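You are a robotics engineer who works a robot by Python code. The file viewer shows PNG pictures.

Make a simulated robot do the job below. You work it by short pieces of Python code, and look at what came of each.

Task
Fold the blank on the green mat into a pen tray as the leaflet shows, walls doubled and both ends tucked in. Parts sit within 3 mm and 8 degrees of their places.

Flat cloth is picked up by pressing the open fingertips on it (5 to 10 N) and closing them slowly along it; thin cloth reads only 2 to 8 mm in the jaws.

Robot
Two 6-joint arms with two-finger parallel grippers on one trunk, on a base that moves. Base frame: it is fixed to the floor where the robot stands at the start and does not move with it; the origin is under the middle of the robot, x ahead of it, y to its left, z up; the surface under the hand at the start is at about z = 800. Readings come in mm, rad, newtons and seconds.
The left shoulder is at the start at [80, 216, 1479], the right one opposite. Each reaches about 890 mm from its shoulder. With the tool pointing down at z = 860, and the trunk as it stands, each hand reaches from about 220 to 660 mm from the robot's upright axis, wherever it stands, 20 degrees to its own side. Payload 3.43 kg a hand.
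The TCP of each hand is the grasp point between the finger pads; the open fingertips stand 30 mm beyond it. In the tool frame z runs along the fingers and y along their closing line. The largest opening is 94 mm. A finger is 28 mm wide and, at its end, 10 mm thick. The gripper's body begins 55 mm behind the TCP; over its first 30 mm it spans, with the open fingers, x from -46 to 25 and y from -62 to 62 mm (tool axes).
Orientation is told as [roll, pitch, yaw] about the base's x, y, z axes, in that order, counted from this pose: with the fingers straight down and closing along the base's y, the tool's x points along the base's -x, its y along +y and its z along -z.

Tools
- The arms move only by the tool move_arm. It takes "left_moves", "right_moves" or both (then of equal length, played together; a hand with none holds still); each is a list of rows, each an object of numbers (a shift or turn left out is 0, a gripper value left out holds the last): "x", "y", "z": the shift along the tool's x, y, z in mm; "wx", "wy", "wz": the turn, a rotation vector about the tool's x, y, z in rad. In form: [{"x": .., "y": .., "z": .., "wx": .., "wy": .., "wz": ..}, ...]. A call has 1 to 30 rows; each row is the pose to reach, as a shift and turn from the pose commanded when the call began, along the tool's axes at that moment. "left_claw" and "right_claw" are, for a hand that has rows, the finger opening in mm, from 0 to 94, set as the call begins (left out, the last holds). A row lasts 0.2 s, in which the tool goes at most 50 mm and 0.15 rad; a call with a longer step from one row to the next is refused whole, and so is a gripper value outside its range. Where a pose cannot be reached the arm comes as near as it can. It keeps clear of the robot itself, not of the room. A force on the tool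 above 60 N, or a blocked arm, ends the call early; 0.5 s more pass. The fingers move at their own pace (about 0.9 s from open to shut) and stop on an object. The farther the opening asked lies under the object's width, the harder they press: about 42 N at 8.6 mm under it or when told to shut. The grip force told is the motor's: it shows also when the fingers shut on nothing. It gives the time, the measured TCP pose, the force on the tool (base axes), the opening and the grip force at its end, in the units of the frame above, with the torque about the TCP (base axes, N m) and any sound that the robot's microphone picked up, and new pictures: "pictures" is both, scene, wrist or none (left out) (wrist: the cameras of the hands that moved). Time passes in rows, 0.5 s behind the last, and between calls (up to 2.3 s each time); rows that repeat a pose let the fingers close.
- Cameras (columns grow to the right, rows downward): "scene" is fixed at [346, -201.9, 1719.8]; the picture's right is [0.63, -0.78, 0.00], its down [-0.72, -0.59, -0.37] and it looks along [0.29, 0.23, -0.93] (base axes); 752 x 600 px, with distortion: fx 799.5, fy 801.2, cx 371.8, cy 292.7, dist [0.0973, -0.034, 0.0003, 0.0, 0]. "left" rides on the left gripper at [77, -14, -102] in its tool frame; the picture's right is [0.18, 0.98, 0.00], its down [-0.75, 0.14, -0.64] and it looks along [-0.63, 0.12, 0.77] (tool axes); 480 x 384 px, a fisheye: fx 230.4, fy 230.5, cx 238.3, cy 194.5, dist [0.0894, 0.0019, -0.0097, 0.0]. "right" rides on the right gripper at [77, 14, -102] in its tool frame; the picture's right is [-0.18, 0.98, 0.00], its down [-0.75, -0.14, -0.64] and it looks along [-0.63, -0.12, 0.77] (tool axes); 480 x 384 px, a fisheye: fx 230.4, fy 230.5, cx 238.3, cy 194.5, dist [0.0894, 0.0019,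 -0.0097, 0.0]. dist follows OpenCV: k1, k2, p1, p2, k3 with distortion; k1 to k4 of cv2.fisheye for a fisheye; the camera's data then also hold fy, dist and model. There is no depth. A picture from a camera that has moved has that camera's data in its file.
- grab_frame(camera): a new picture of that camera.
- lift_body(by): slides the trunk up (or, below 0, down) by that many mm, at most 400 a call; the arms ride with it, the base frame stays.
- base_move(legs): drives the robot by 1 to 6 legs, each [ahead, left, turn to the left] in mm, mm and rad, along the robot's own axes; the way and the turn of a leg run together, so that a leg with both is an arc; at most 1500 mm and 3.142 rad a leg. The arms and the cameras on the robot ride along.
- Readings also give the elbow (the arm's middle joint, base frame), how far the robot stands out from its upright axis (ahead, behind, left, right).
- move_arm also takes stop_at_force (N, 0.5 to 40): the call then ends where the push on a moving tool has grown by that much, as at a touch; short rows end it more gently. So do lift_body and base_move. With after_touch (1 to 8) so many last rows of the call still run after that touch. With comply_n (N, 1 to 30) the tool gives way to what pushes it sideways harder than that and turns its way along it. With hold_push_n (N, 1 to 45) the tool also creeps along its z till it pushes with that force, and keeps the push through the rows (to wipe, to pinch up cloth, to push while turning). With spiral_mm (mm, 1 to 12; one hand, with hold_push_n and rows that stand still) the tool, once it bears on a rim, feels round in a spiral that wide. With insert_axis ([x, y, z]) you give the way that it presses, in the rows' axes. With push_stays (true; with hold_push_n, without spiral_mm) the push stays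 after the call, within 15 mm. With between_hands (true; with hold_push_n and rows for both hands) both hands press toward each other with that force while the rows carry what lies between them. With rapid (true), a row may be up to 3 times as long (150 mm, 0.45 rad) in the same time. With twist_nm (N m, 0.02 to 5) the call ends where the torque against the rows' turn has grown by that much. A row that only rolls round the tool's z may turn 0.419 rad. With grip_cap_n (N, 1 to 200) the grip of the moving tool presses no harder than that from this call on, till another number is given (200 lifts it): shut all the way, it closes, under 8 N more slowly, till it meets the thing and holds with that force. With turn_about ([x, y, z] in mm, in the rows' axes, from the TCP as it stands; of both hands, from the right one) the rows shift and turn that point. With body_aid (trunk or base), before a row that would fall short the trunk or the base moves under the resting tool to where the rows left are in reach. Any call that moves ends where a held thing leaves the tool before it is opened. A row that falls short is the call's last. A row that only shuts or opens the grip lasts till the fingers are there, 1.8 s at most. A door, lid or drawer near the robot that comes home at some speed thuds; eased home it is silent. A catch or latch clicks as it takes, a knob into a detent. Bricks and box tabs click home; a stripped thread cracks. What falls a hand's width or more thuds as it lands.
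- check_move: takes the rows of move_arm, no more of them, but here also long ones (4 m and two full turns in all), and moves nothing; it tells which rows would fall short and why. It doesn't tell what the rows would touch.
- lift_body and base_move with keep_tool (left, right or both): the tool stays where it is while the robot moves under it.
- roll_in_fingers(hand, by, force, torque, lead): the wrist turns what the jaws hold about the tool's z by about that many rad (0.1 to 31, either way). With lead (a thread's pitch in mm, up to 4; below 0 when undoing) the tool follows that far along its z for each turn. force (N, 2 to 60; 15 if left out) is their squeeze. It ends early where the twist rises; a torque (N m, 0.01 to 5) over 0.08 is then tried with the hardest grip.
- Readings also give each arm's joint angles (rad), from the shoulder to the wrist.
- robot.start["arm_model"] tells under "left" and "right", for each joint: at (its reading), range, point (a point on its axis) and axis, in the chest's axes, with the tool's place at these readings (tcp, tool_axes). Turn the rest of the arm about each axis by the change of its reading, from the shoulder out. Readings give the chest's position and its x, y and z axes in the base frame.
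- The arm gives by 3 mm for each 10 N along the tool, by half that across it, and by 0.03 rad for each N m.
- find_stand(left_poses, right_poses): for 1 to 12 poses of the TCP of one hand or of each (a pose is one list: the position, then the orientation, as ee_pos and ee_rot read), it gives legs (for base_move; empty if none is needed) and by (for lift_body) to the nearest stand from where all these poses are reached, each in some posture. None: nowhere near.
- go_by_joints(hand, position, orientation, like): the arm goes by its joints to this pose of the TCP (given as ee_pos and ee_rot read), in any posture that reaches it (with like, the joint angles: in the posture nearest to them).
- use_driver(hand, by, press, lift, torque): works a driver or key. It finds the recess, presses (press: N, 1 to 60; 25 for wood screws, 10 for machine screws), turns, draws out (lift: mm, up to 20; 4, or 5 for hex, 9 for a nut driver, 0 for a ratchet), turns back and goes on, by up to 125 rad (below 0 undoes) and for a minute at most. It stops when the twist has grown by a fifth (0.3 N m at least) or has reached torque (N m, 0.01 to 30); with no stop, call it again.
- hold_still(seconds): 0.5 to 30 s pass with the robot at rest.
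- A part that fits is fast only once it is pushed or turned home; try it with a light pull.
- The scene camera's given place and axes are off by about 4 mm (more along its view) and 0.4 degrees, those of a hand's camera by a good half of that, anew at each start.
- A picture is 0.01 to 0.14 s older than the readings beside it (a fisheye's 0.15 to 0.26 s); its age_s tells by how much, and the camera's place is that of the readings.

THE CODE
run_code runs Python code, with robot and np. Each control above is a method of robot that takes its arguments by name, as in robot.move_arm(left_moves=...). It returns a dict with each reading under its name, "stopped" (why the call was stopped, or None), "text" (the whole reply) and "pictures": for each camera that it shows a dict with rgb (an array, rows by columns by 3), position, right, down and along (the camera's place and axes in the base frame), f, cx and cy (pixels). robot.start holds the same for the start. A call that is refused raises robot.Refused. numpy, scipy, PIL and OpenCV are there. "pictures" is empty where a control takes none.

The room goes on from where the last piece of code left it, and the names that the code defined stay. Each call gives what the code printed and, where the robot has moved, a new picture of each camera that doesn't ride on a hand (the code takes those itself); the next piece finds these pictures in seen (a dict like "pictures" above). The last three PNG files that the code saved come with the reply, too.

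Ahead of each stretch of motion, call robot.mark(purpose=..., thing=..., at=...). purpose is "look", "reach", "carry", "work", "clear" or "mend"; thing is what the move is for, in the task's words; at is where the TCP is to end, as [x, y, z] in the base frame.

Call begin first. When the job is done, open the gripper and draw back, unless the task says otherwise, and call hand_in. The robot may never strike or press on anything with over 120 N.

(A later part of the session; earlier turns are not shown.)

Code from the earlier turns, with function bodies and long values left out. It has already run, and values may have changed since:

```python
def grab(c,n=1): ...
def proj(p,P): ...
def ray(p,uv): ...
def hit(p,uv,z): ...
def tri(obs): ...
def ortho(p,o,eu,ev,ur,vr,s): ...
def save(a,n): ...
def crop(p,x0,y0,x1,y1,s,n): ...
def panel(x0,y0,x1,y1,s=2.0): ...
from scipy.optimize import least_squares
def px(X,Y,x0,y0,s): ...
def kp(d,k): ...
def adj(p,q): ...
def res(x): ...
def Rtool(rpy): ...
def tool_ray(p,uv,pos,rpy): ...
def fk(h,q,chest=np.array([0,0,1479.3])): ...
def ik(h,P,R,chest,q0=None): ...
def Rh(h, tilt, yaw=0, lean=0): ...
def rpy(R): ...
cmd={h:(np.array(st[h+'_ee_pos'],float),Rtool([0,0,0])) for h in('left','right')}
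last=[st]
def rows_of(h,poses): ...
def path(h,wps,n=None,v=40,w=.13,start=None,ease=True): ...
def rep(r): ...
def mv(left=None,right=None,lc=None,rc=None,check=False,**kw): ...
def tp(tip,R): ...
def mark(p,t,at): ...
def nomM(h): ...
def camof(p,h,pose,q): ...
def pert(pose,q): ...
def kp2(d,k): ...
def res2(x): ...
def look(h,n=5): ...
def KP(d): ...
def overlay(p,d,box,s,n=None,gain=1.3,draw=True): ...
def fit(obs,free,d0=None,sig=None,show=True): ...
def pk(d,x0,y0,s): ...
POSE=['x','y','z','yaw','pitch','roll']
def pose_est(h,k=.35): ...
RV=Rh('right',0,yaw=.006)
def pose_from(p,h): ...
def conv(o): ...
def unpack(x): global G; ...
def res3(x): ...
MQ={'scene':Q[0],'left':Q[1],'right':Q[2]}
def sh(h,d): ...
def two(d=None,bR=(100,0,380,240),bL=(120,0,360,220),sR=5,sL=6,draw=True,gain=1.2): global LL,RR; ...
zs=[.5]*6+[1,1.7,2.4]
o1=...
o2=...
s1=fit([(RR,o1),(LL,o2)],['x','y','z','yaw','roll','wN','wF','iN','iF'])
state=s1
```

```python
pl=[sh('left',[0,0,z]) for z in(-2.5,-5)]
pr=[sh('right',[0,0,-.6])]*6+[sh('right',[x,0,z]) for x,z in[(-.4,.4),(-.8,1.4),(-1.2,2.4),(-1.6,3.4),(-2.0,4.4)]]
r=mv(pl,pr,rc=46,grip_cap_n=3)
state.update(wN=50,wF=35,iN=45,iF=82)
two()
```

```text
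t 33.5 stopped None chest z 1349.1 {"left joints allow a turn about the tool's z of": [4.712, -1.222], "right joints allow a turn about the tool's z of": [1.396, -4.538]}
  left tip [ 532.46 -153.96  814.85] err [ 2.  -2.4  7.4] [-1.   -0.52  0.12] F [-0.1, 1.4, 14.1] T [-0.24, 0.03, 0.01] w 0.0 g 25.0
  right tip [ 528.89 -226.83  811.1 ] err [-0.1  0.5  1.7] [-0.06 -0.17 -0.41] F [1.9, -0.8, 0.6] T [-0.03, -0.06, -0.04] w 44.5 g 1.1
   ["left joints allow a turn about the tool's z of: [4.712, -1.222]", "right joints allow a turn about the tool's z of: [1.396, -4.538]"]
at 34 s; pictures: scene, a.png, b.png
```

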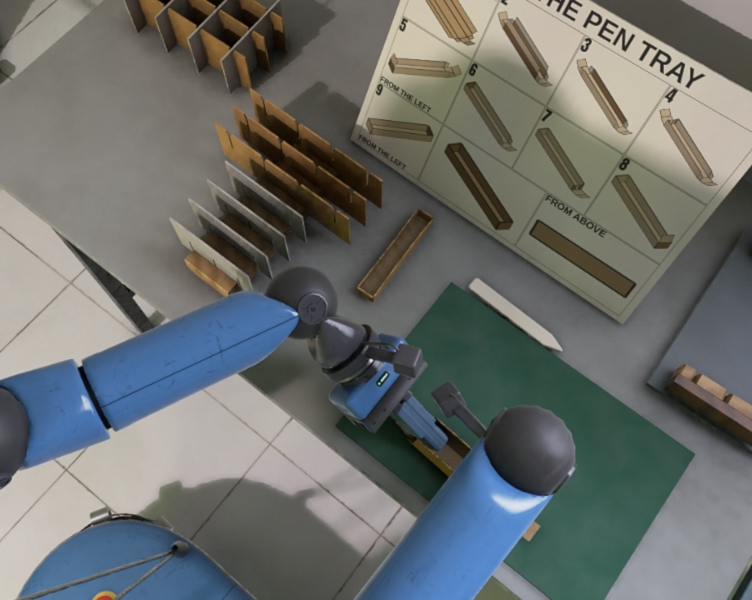

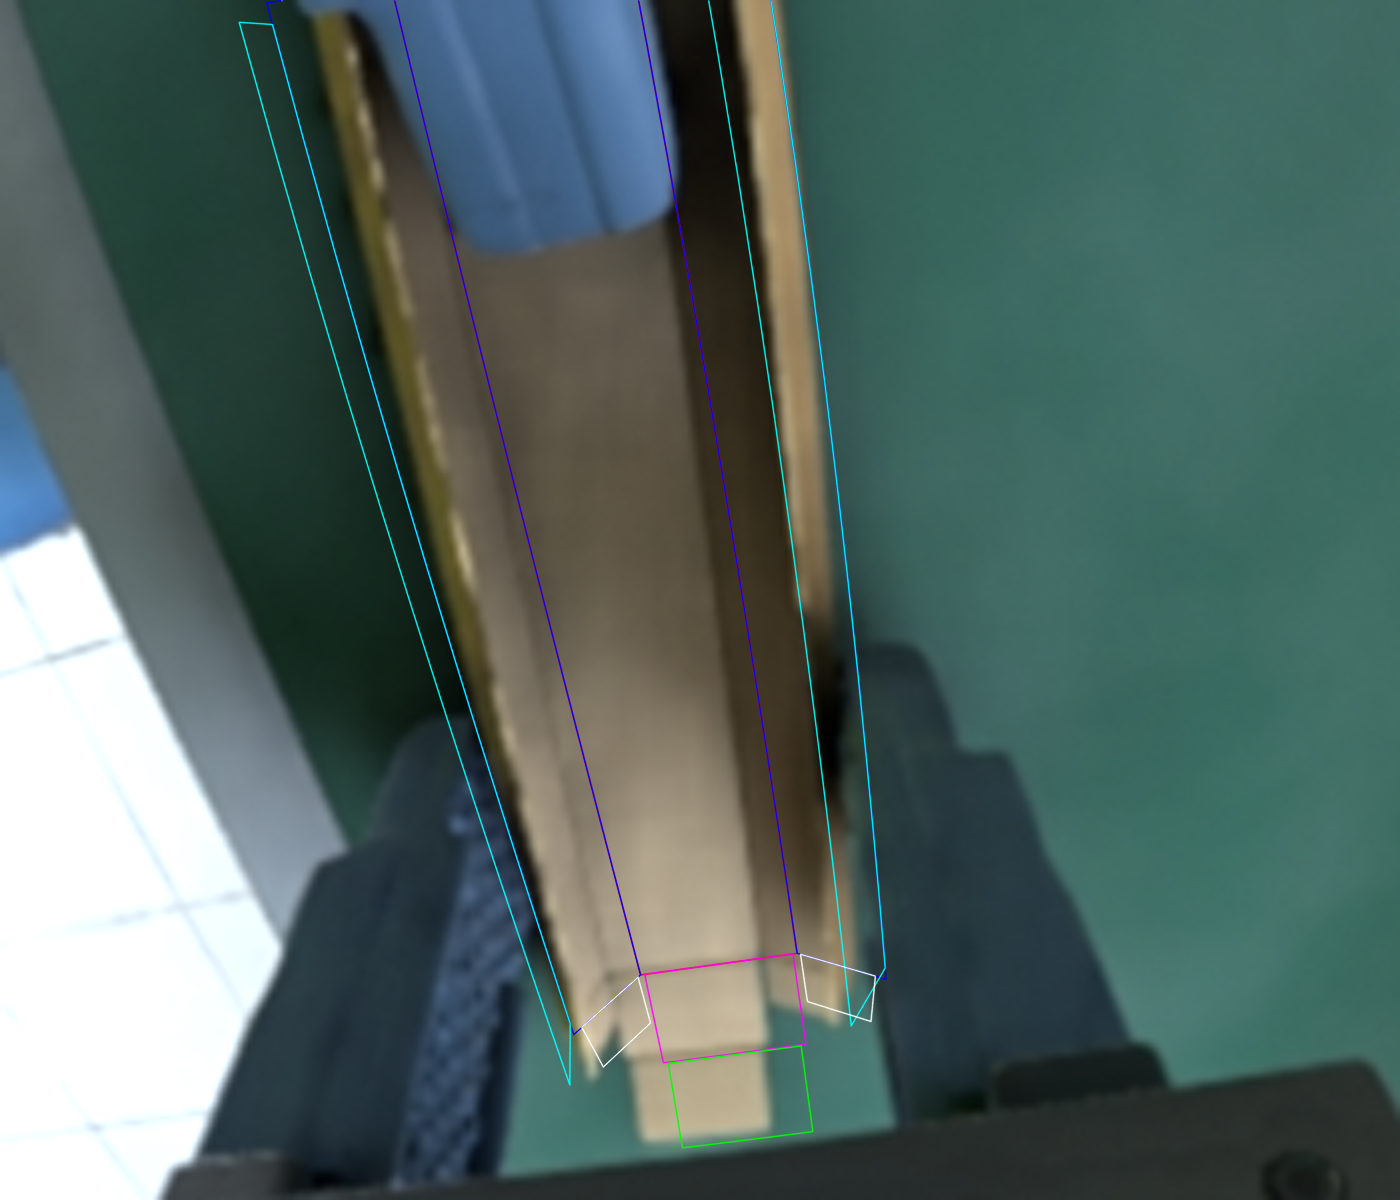

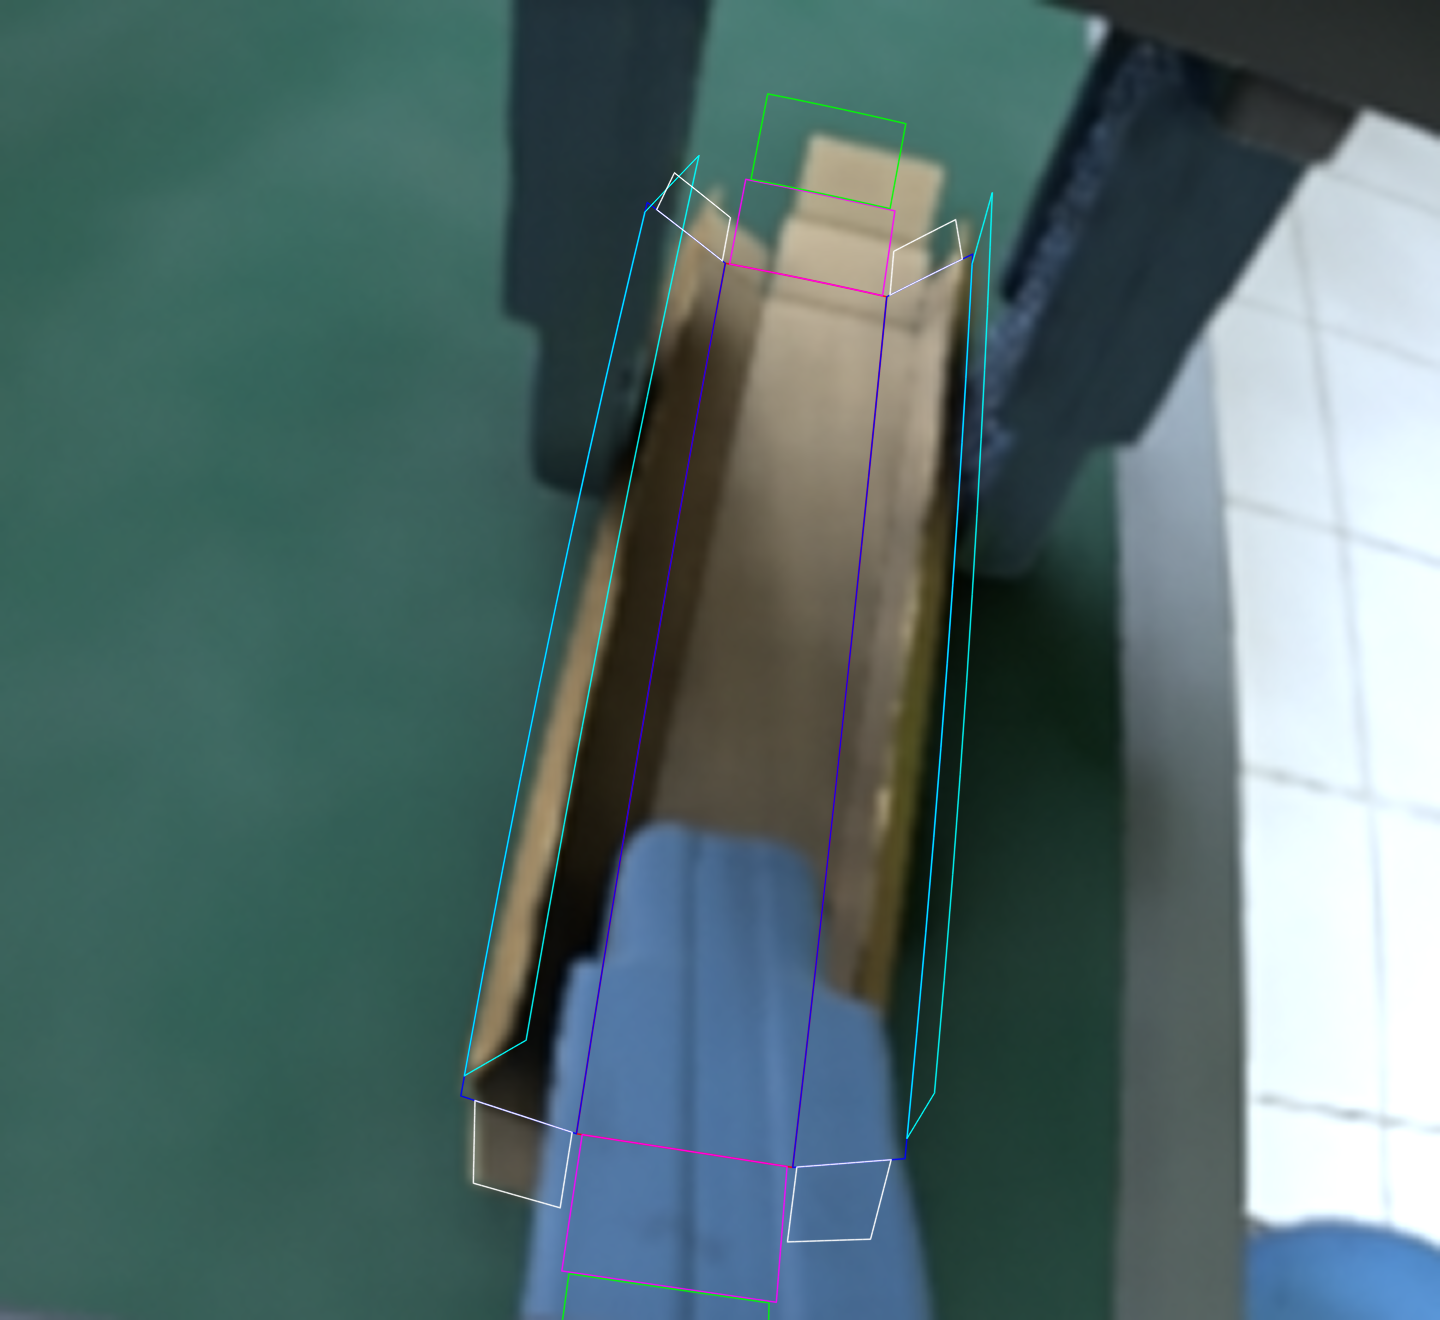

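```python
LL=camof(LL,'left',pose_est('left',1),MQ['left']);RR=camof(RR,'right',pose_est('right',.6),MQ['right'])
o1=pk(dict(iRN=(593,1082),fRN=(607,972),fRF=(760,955),aoRF=(838,1025),aiRF=(771,1000),eRN=(627,1060),eRF=(768,1045),tRN=(641,1142),tRF=(772,1129)),100,0,5)
o2=pk(dict(iLF=(522,1032),iRF=(722,180),fRN=(923,332),fRF=(765,298),tRN=(946,166),tRF=(812,133),aoLF=(472,1183),wLF=(468,1085)),120,0,6)
s1=fit([(RR,o1)],['x','y','z','yaw','roll','pitch','wN','wF','iN'],dict(state,wN=75),sig=dict(iN=3))
s1=fit([(RR,o1),(LL,o2)],['x','y','z','yaw','roll','pitch','wN','wF','iN','iF'],s1,sig=dict(iN=3));state=s1
overlay(RR,state,(100,0,380,240),5,'a.png');overlay(LL,state,(120,0,360,220),6,'b.png')
print(pose_est('left',1),pose_est('right',.6))
```

```text
x=526.5(1.2) y=-198.3(0.9) z=802.2(1.1) yaw=-93.2(0.9) roll=-0.7(1.4) pitch=0.8(0.5) wN=68.1(2.3) wF=32.5(2.3) iN=44.9(2.8) rms 0.64
x=526.3(0.1) y=-197.3(0.4) z=807.4(0.7) yaw=-92.8(0.1) roll=0.0(0.6) pitch=3.2(0.3) wN=64.0(1.5) wF=33.6(1.6) iN=55.3(2.4) iF=74.9(1.8) rms 2.28
(array([ 532.1, -130. ,  832.9]), array([[-0.  , -1.  ,  0.01],
       [-0.6 , -0.01, -0.8 ],
       [ 0.8 , -0.01, -0.6 ]])) (array([ 528.84, -227.  ,  840.42]), array([[-0.,  1.,  0.],
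       [ 1.,  0., -0.],
       [-0.,  0., -1.]]))
at 34 s; pictures: a.png, b.png
```

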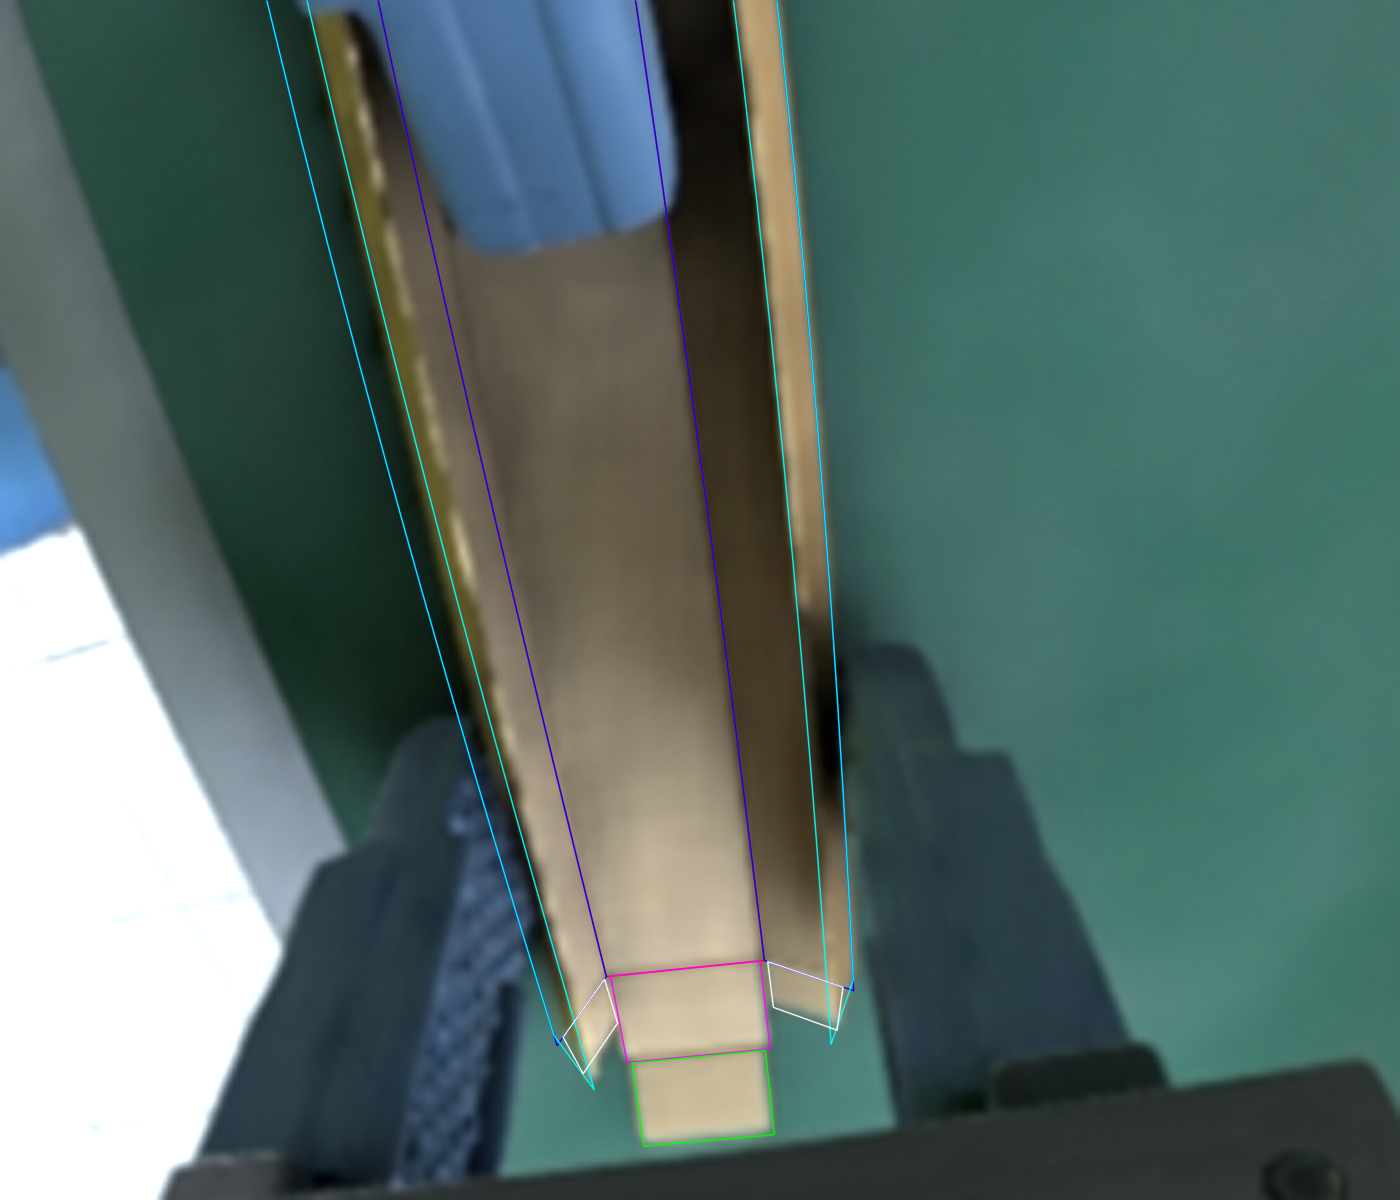

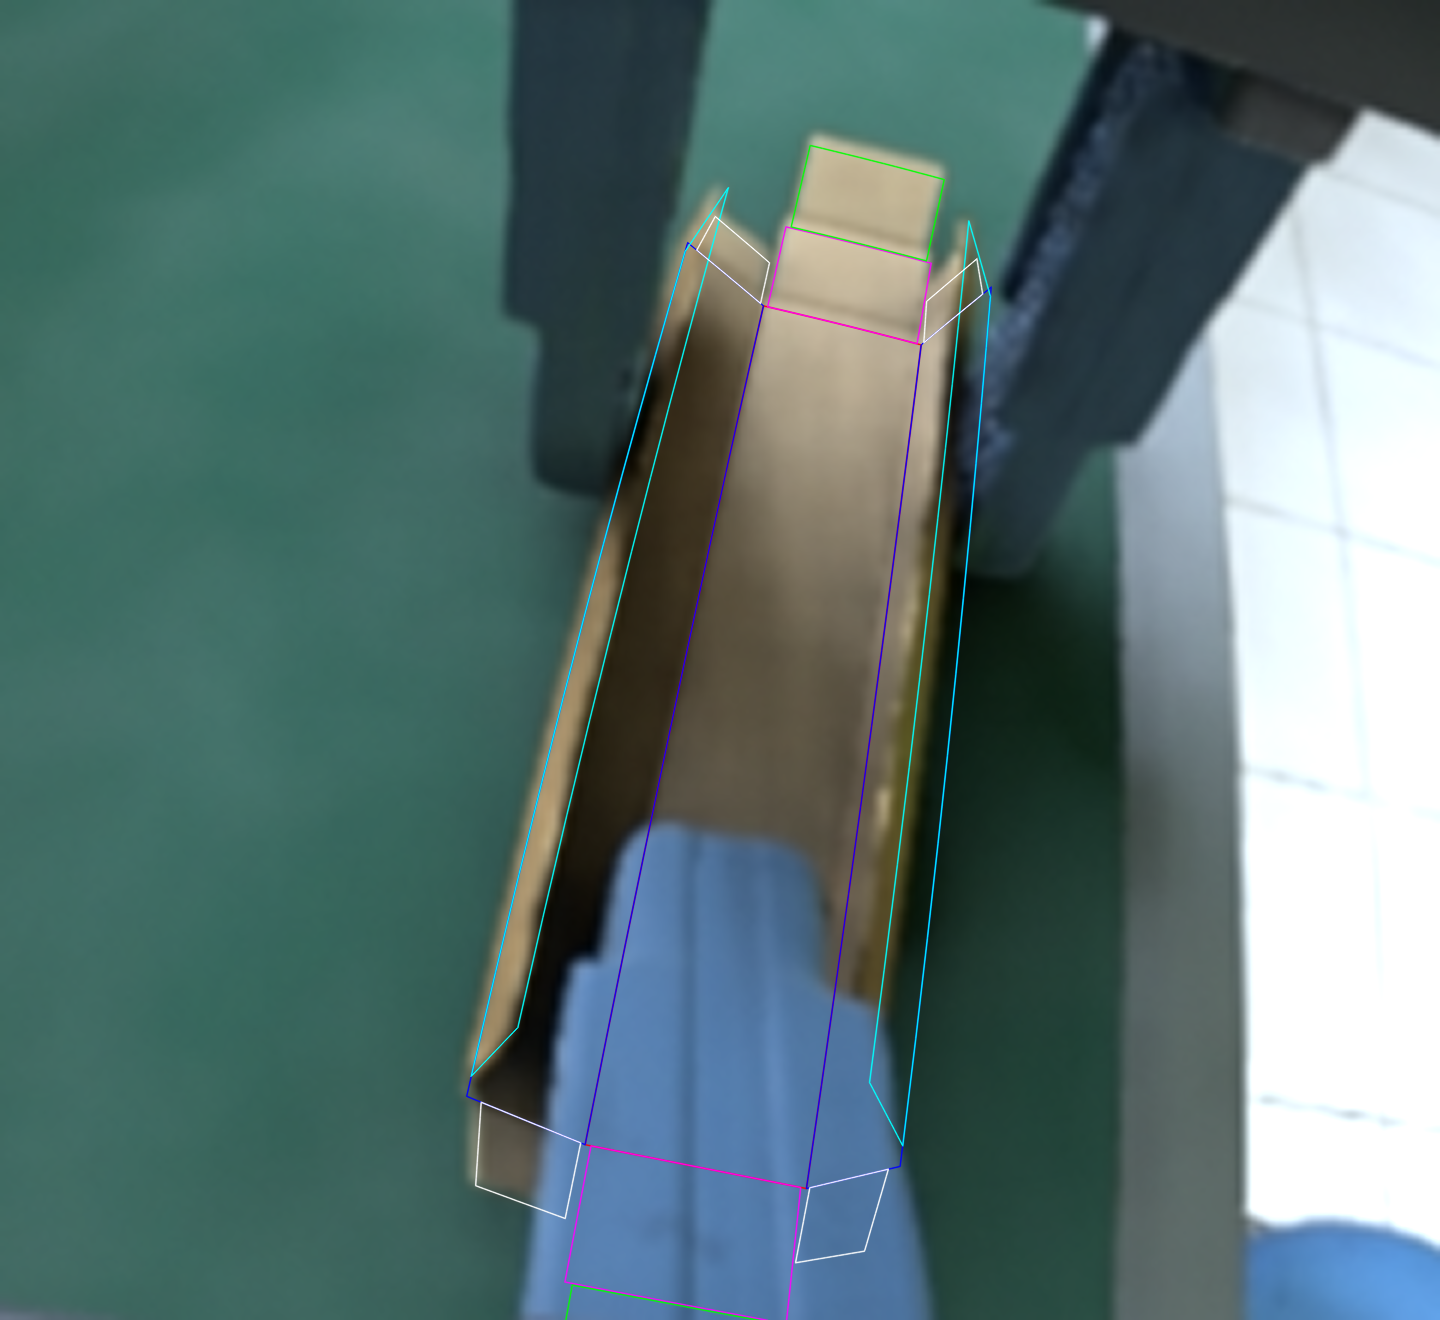

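```python
state.update(x=526.5,y=-198.5,z=802.3,yaw=-93.5,pitch=0,roll=0,iN=45,iF=80,wN=57,wF=50)
pr=[sh('right',[x,0,z]) for x,z in[(-.8,.6),(-1.6,1.4),(-2.5,2.2),(-3.4,3.0)]]
pl=[cmd['left']]*4+[sh('left',[0,0,z]) for z in(5,11,22,36,46)]
r=mv(pl,pr)
two()
```

```text
t 36.8 stopped None chest z 1348.9 {"left joints allow a turn about the tool's z of": [4.712, -1.047], "right joints allow a turn about the tool's z of": [1.396, -4.538]}
  left tip [ 529.71 -150.84  853.26] err [-0.6  0.5  0.1] [-0.31 -0.11  0.09] F [0.4, 0.7, 0.2] T [0.0, 0.01, -0.01] w 0.0 g 24.9
  right tip [ 525.64 -227.1   813.3 ] err [0.2 0.2 0.9] [-0.    0.11 -0.36] F [-1.4, -0.1, 0.0] T [0.02, -0.01, -0.03] w 44.2 g 0.1
   ["left joints allow a turn about the tool's z of: [4.712, -1.047]", "right joints allow a turn about the tool's z of: [1.396, -4.538]"]
at 37 s; pictures: scene, a.png, b.png
```

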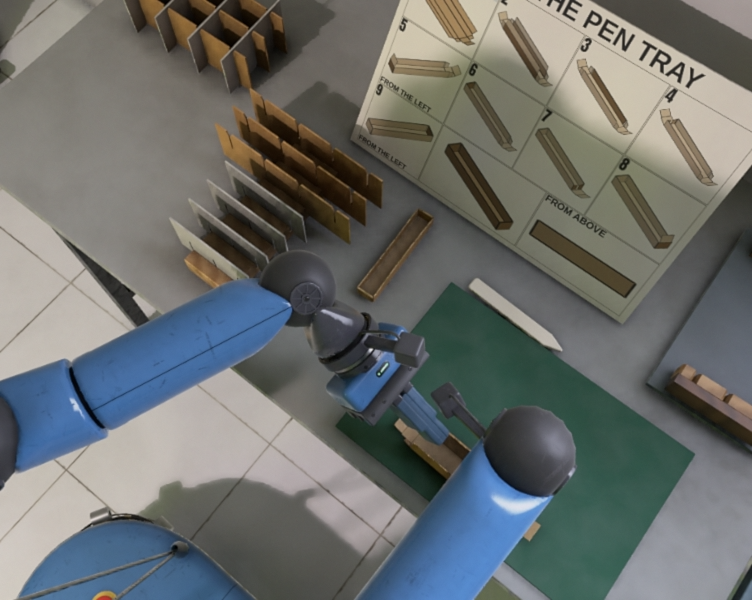

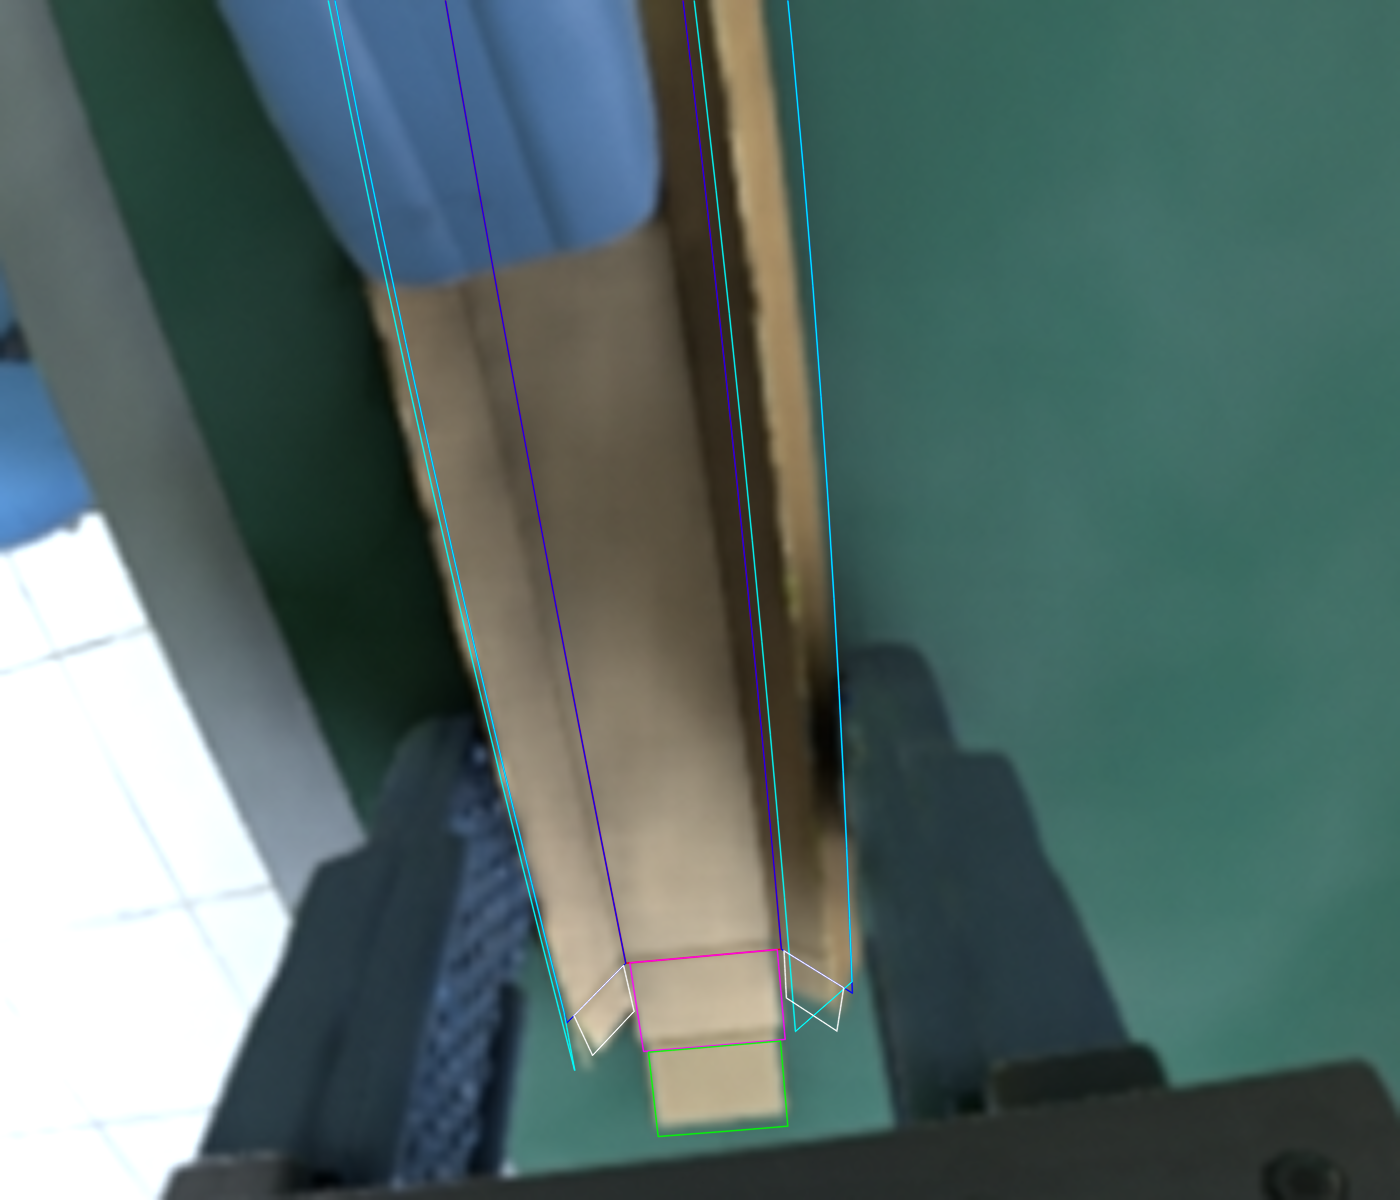

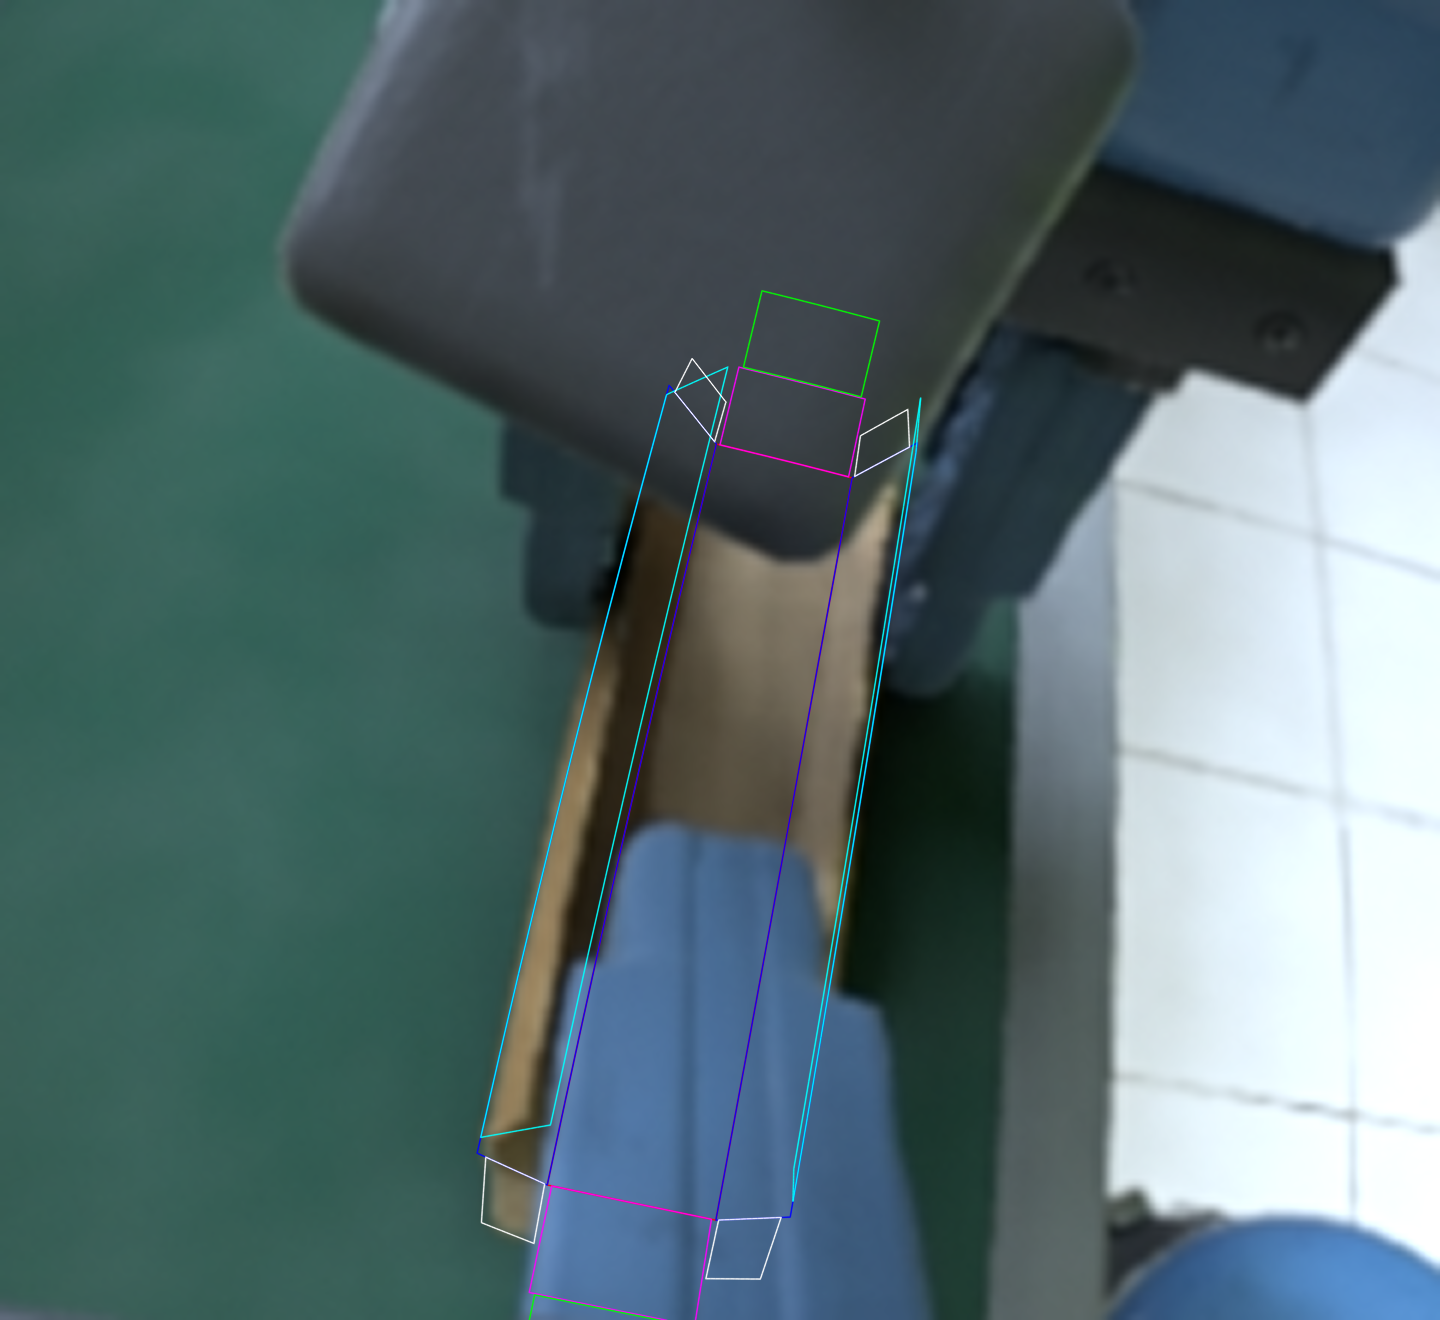

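```python
def fit(obs,free,d0=None,sig=None,show=True,camfree=.5):
    # obs: (camera, {keypoint:px}, [(kpA,kpB,px),...]) ; each camera may shift a little
    d0=dict(d0 or state);sg=dict(x=5,y=5,z=2,yaw=3,pitch=1,roll=3);sg.update(sig or {});n=len(free)
    def r(x):
        K=KP(dict(d0,**dict(zip(free,x))));o=[]
        for j,ob in enumerate(obs):
            p=adj(ob[0],np.r_[x[n+3*j:n+3*j+3],0,0,0])
            if ob[1]:o+=list(((proj(p,[K[k] for k in ob[1]])-np.array(list(ob[1].values())))/.45).ravel())
            for a,b,q in (ob[2] if len(ob)>2 else []):
                nn=np.cross(K[a]-p['position'],K[b]-p['position']);o.append(nn@RAY[(j,tuple(q))]/np.linalg.norm(nn)*p['f']/.45)
        return np.r_[o,[(v-d0[k])/sg.get(k,60) for k,v in zip(free,x)],x[n:]/camfree]
    RAY={(j,tuple(q)):ray(ob[0],q) for j,ob in enumerate(obs) if len(ob)>2 for a,b,q in ob[2]}
    f=least_squares(r,[d0[k] for k in free]+[0]*3*len(obs));sd=np.sqrt(np.diag(np.linalg.inv(f.jac.T@f.jac)))
    if show:print(' '.join(f'{k}={v:.1f}({s:.1f})' for k,v,s in zip(free,f.x,sd)),'rms',np.sqrt(np.mean(f.fun**2)).round(2),f.x[n:])
    return dict(d0,**dict(zip(free,f.x)))
def ln(l,x0,y0,s): return [(a,b,px(*q,x0,y0,s)) for a,b,*qs in l for q in qs]
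SS=look('scene')
a=overlay(RR,state,(190,110,300,235),8,None,1.5,False);b=overlay(SS,state,(385,400,475,500),10,None,1.5,False)
save(np.hstack([a,b]),'a.png')
```

```text
at 37 s; pictures: a.png
```

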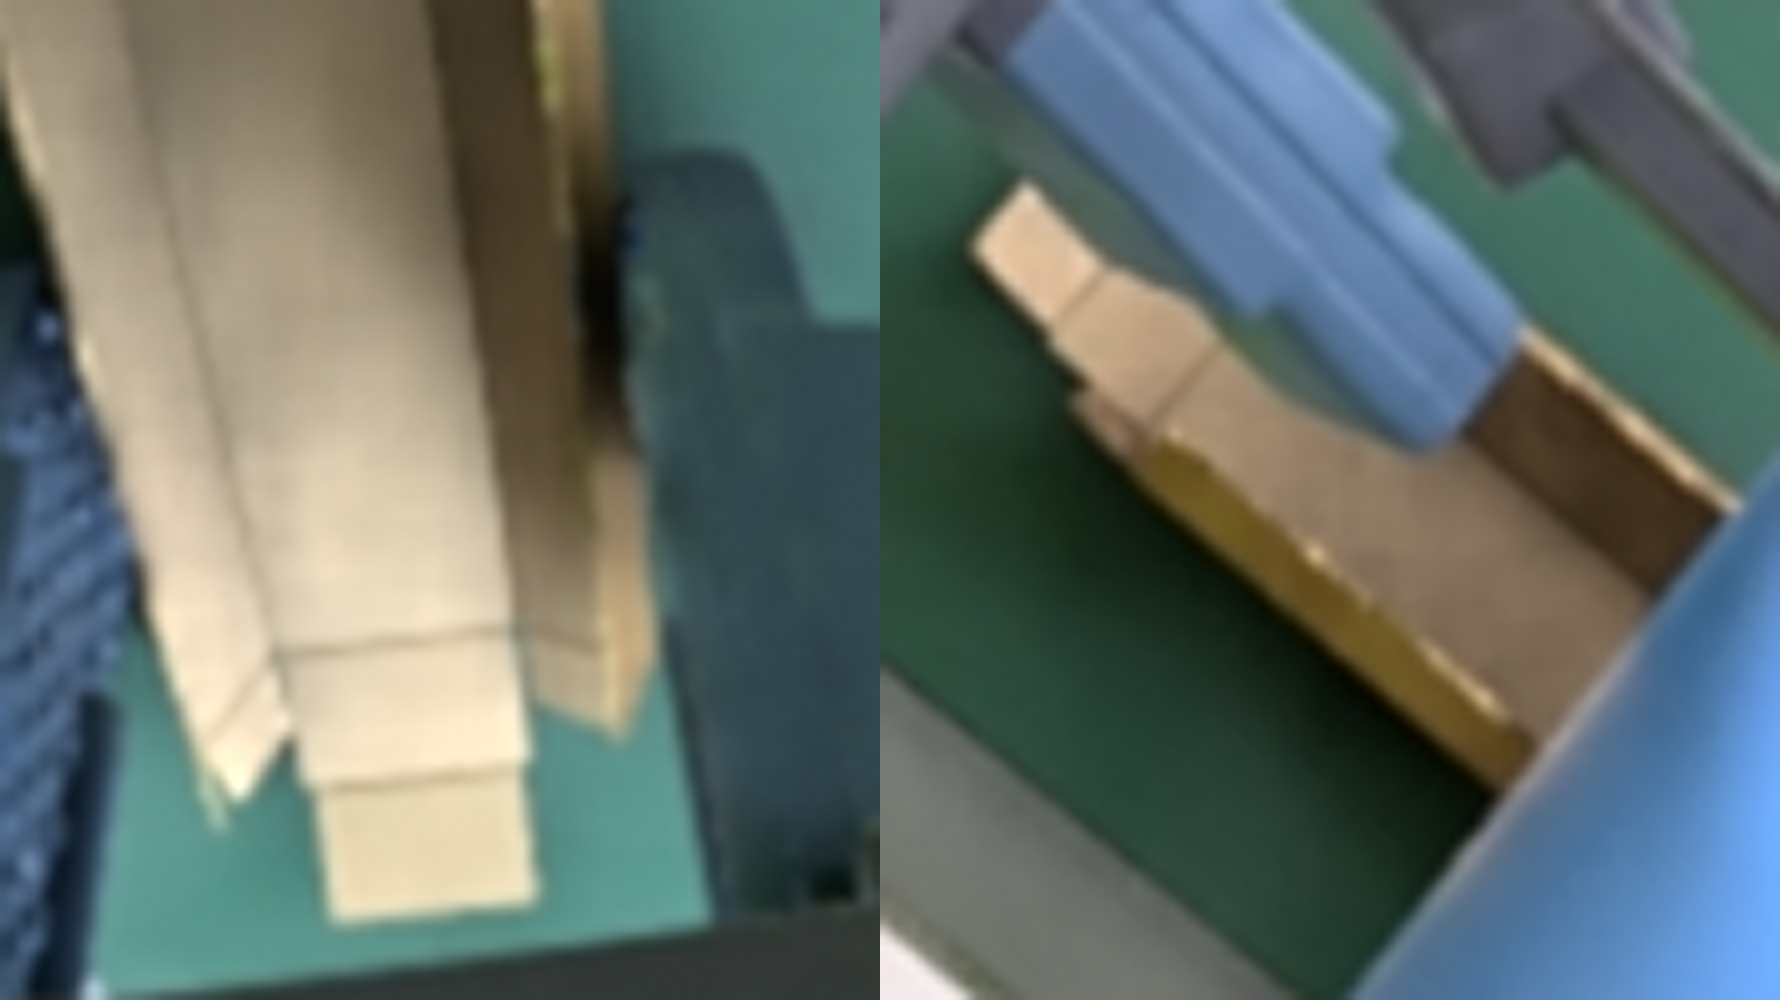

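```python
o1=pk(dict(iRN=(222,832),fRN=(276,658),fRF=(514,630),aoRN=(238,806),aiRN=(292,728),aiRF=(537,700),eRN=(303,790),eRF=(533,768),tRN=(331,923),tRF=(539,903),iRF=(612,745)),190,110,8)
l1=ln([('fLN','fRN',(135,0),(205,355)),('fLF','fRF',(430,0),(478,355)),('iLF','iRF',(540,0),(600,500)),('jLF','jRF',(595,0),(645,600))],190,110,8)+ln([('fLN','fRN',(466,295)),('fLF','fRF',(669,240)),('iLF','iRF',(713,0)),('jLF','jRF',(757,0)),('iLN','iRN',(372,290))],100,0,5)
o3=pk({k:(v[0]-880,v[1]) for k,v in dict(tLN=(968,247),tLF=(1027,176),eLN=(1048,340),eLF=(1112,265),iLN=(1168,430),aoLN=(1068,400)).items()},385,400,10)
l3=ln([('iLN','iRN',(1495-880,708)),('jLN','jRN',(1490-880,790))],385,400,10)
o2=pk(dict(iLF=(530,1120),aoLF=(490,1222)),120,0,6)
s1=fit([(RR,o1,l1),(SS,o3,l3),(LL,o2)],POSE+['wN','wF','iN','iF']);state=s1
K=KP(state);Pt=pose_est('right')[0]-[0,0,30]
for a in['f','w','i']:
    for S in'NF':
        A,B=K[a+'L'+S],K[a+'R'+S];print(a,S,A+(B-A)*(Pt[1]-A[1])/(B[1]-A[1])-Pt)
```

```text
x=523.3(0.3) y=-198.5(0.4) z=799.9(0.7) yaw=-91.5(0.1) pitch=-0.5(0.3) roll=0.3(0.7) wN=72.7(1.4) wF=35.0(1.4) iN=28.9(2.5) iF=73.7(1.7) rms 3.13 [ 0.14 -0.09  0.    1.17 -1.2   0.43 -1.28  1.29 -0.28]
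f N [-15.25   0.   -12.66]
f F [  9.18   0.   -12.54]
w N [-19.87   0.     1.92]
w F [21.66  0.   -3.69]
i N [-17.14   0.    15.56]
i F [17.12  0.    9.46]
at 37 s; pictures: none, as the robot has not moved
```

```python
def section(d,h,k=.35,dy=0):
    K=KP(d);P,R=pose_est(h,k);Pt=P+30*R[:,2]+[0,dy,0]
    print('tip',Pt,{a+S:np.round((lambda A,B:A+(B-A)*(Pt[1]-A[1])/(B[1]-A[1])-Pt)(K[a+'L'+S],K[a+'R'+S])[[0,2]],1).tolist() for a in'fwi' for S in'NF'})
s1=fit([(RR,o1,l1)],POSE+['wN','wF','iN','iF'],dict(state,z=802.3,pitch=0),sig=dict(z=1,pitch=.4));section(s1,'right')
s2=fit([(SS,o3,l3)],['x','y','yaw','wN','iN'],dict(s1))
state=s1
a=overlay(RR,state,(150,0,300,235),5,None,1.5);b=overlay(SS,state,(385,400,475,494),12.5,None,1.5)
save(np.hstack([a,b]),'a.png')
```

```text
x=523.3(0.5) y=-199.6(0.8) z=800.1(0.7) yaw=-91.7(0.1) pitch=0.2(0.3) roll=0.2(0.7) wN=65.1(1.9) wF=36.4(1.5) iN=39.5(3.2) iF=72.2(1.9) rms 1.0 [-0.    0.01  0.56]
tip [ 525.55 -227.23  812.72] {'fN': [-15.2, -12.8], 'fF': [9.2, -12.7], 'wN': [-21.7, 1.0], 'wF': [21.5, -3.6], 'iN': [-18.3, 14.5], 'iF': [17.0, 9.6]}
x=518.3(1.0) y=-197.1(0.5) yaw=-92.6(0.5) wN=87.9(2.5) iN=19.0(4.3) rms 4.65 [ 0.05 -0.03  0.26]
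at 37 s; pictures: a.png
```

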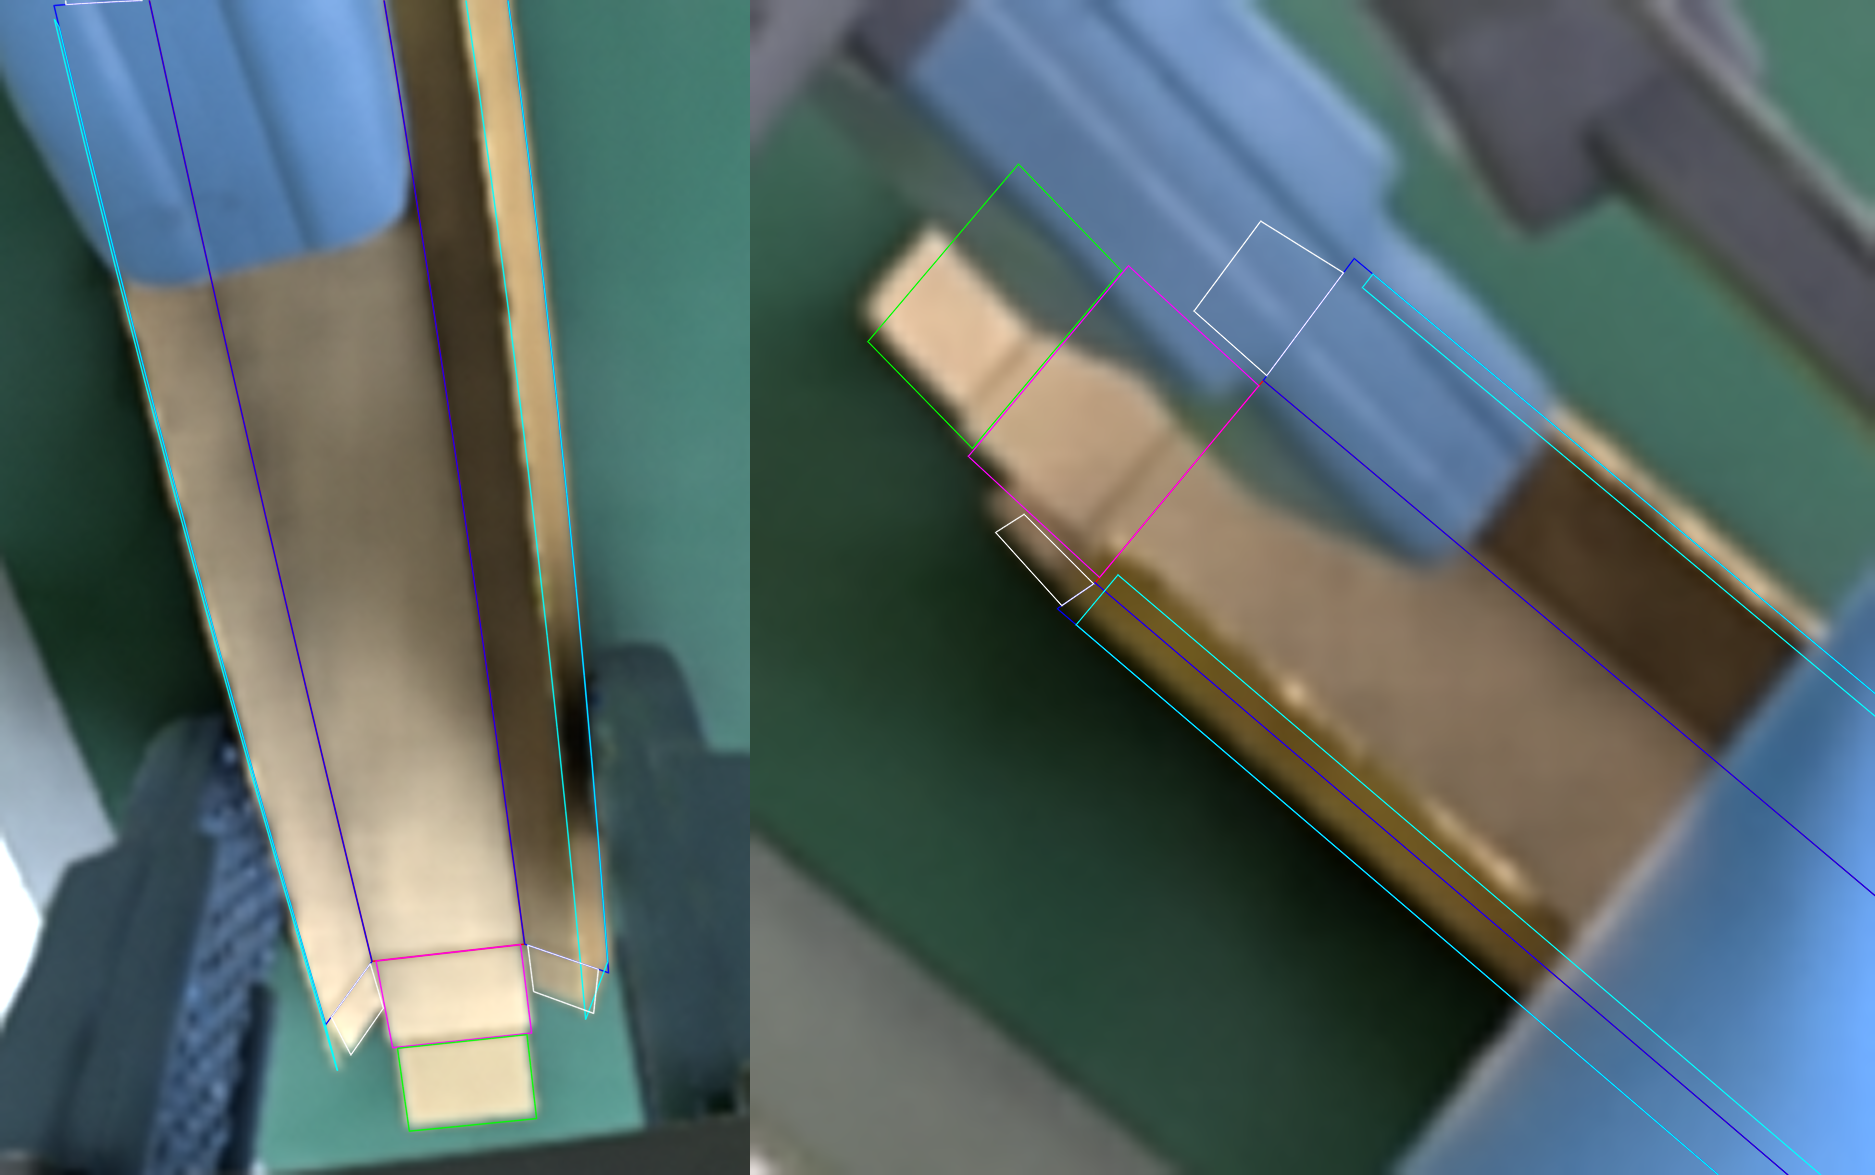

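```python
def tipof(h): return cmd[h][0]+30*cmd[h][1][:,2]
LH=Rh('left',52,yaw=np.radians(-1.7));RV=Rh('right',0,yaw=np.radians(-1.4))
mark('mend','far long wall',tp([522,-227.3,803],RV)[0])
r=mv(path('left',[tp([525,-151,826],LH)],n=3)+[tp([524.8,-151,z],LH) for z in(819,815,812,810)])
print(tipof('right'))
r=mv(None,[cmd['right']]*2+path('right',[tp([522.8,-227.3,803.0],RV)],n=4),rc=65,grip_cap_n=200)
state.update(wN=33,wF=13,z=802.2,pitch=0,roll=0,y=-198.5)
two()
```

```text
t 38.4 stopped None chest z 1349.0 {"left joints allow a turn about the tool's z of": [4.538, -1.222]}
  left tip [ 525.6  -151.89  814.53] err [ 0.6  -0.73  4.33] [-0.49 -0.34  0.22] F [-0.3, 0.1, 8.1] T [-0.11, 0.0, 0.01] w 0.0 g 24.2
  right tip [ 525.17 -227.1   813.7 ] err [-0.3  0.2  1.3] [-0.    0.06 -0.36] F [-0.1, 0.4, 0.2] T [0.0, -0.02, -0.05] w 44.3 g 0.0
   ["left joints allow a turn about the tool's z of: [4.538, -1.222]"]
[ 525.5 -227.3  812.4]
t 40.3 stopped None chest z 1348.8 {"right joints allow a turn about the tool's z of": [1.396, -4.538]}
  left tip [ 525.67 -151.86  814.53] err [ 0.7  -0.63  4.23] [-0.72 -0.33  0.16] F [0.6, -0.6, 8.2] T [-0.12, 0.02, -0.02] w 0.0 g 24.8
  right tip [ 522.76 -226.2   803.1 ] err [-0.1  1.1  0.1] [-0.   -0.11 -0.1 ] F [0.2, -0.5, 0.3] T [0.02, -0.01, -0.01] w 65.2 g 0.0
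   ["right joints allow a turn about the tool's z of: [1.396, -4.538]"]
at 40 s; pictures: scene, a.png, b.png
```

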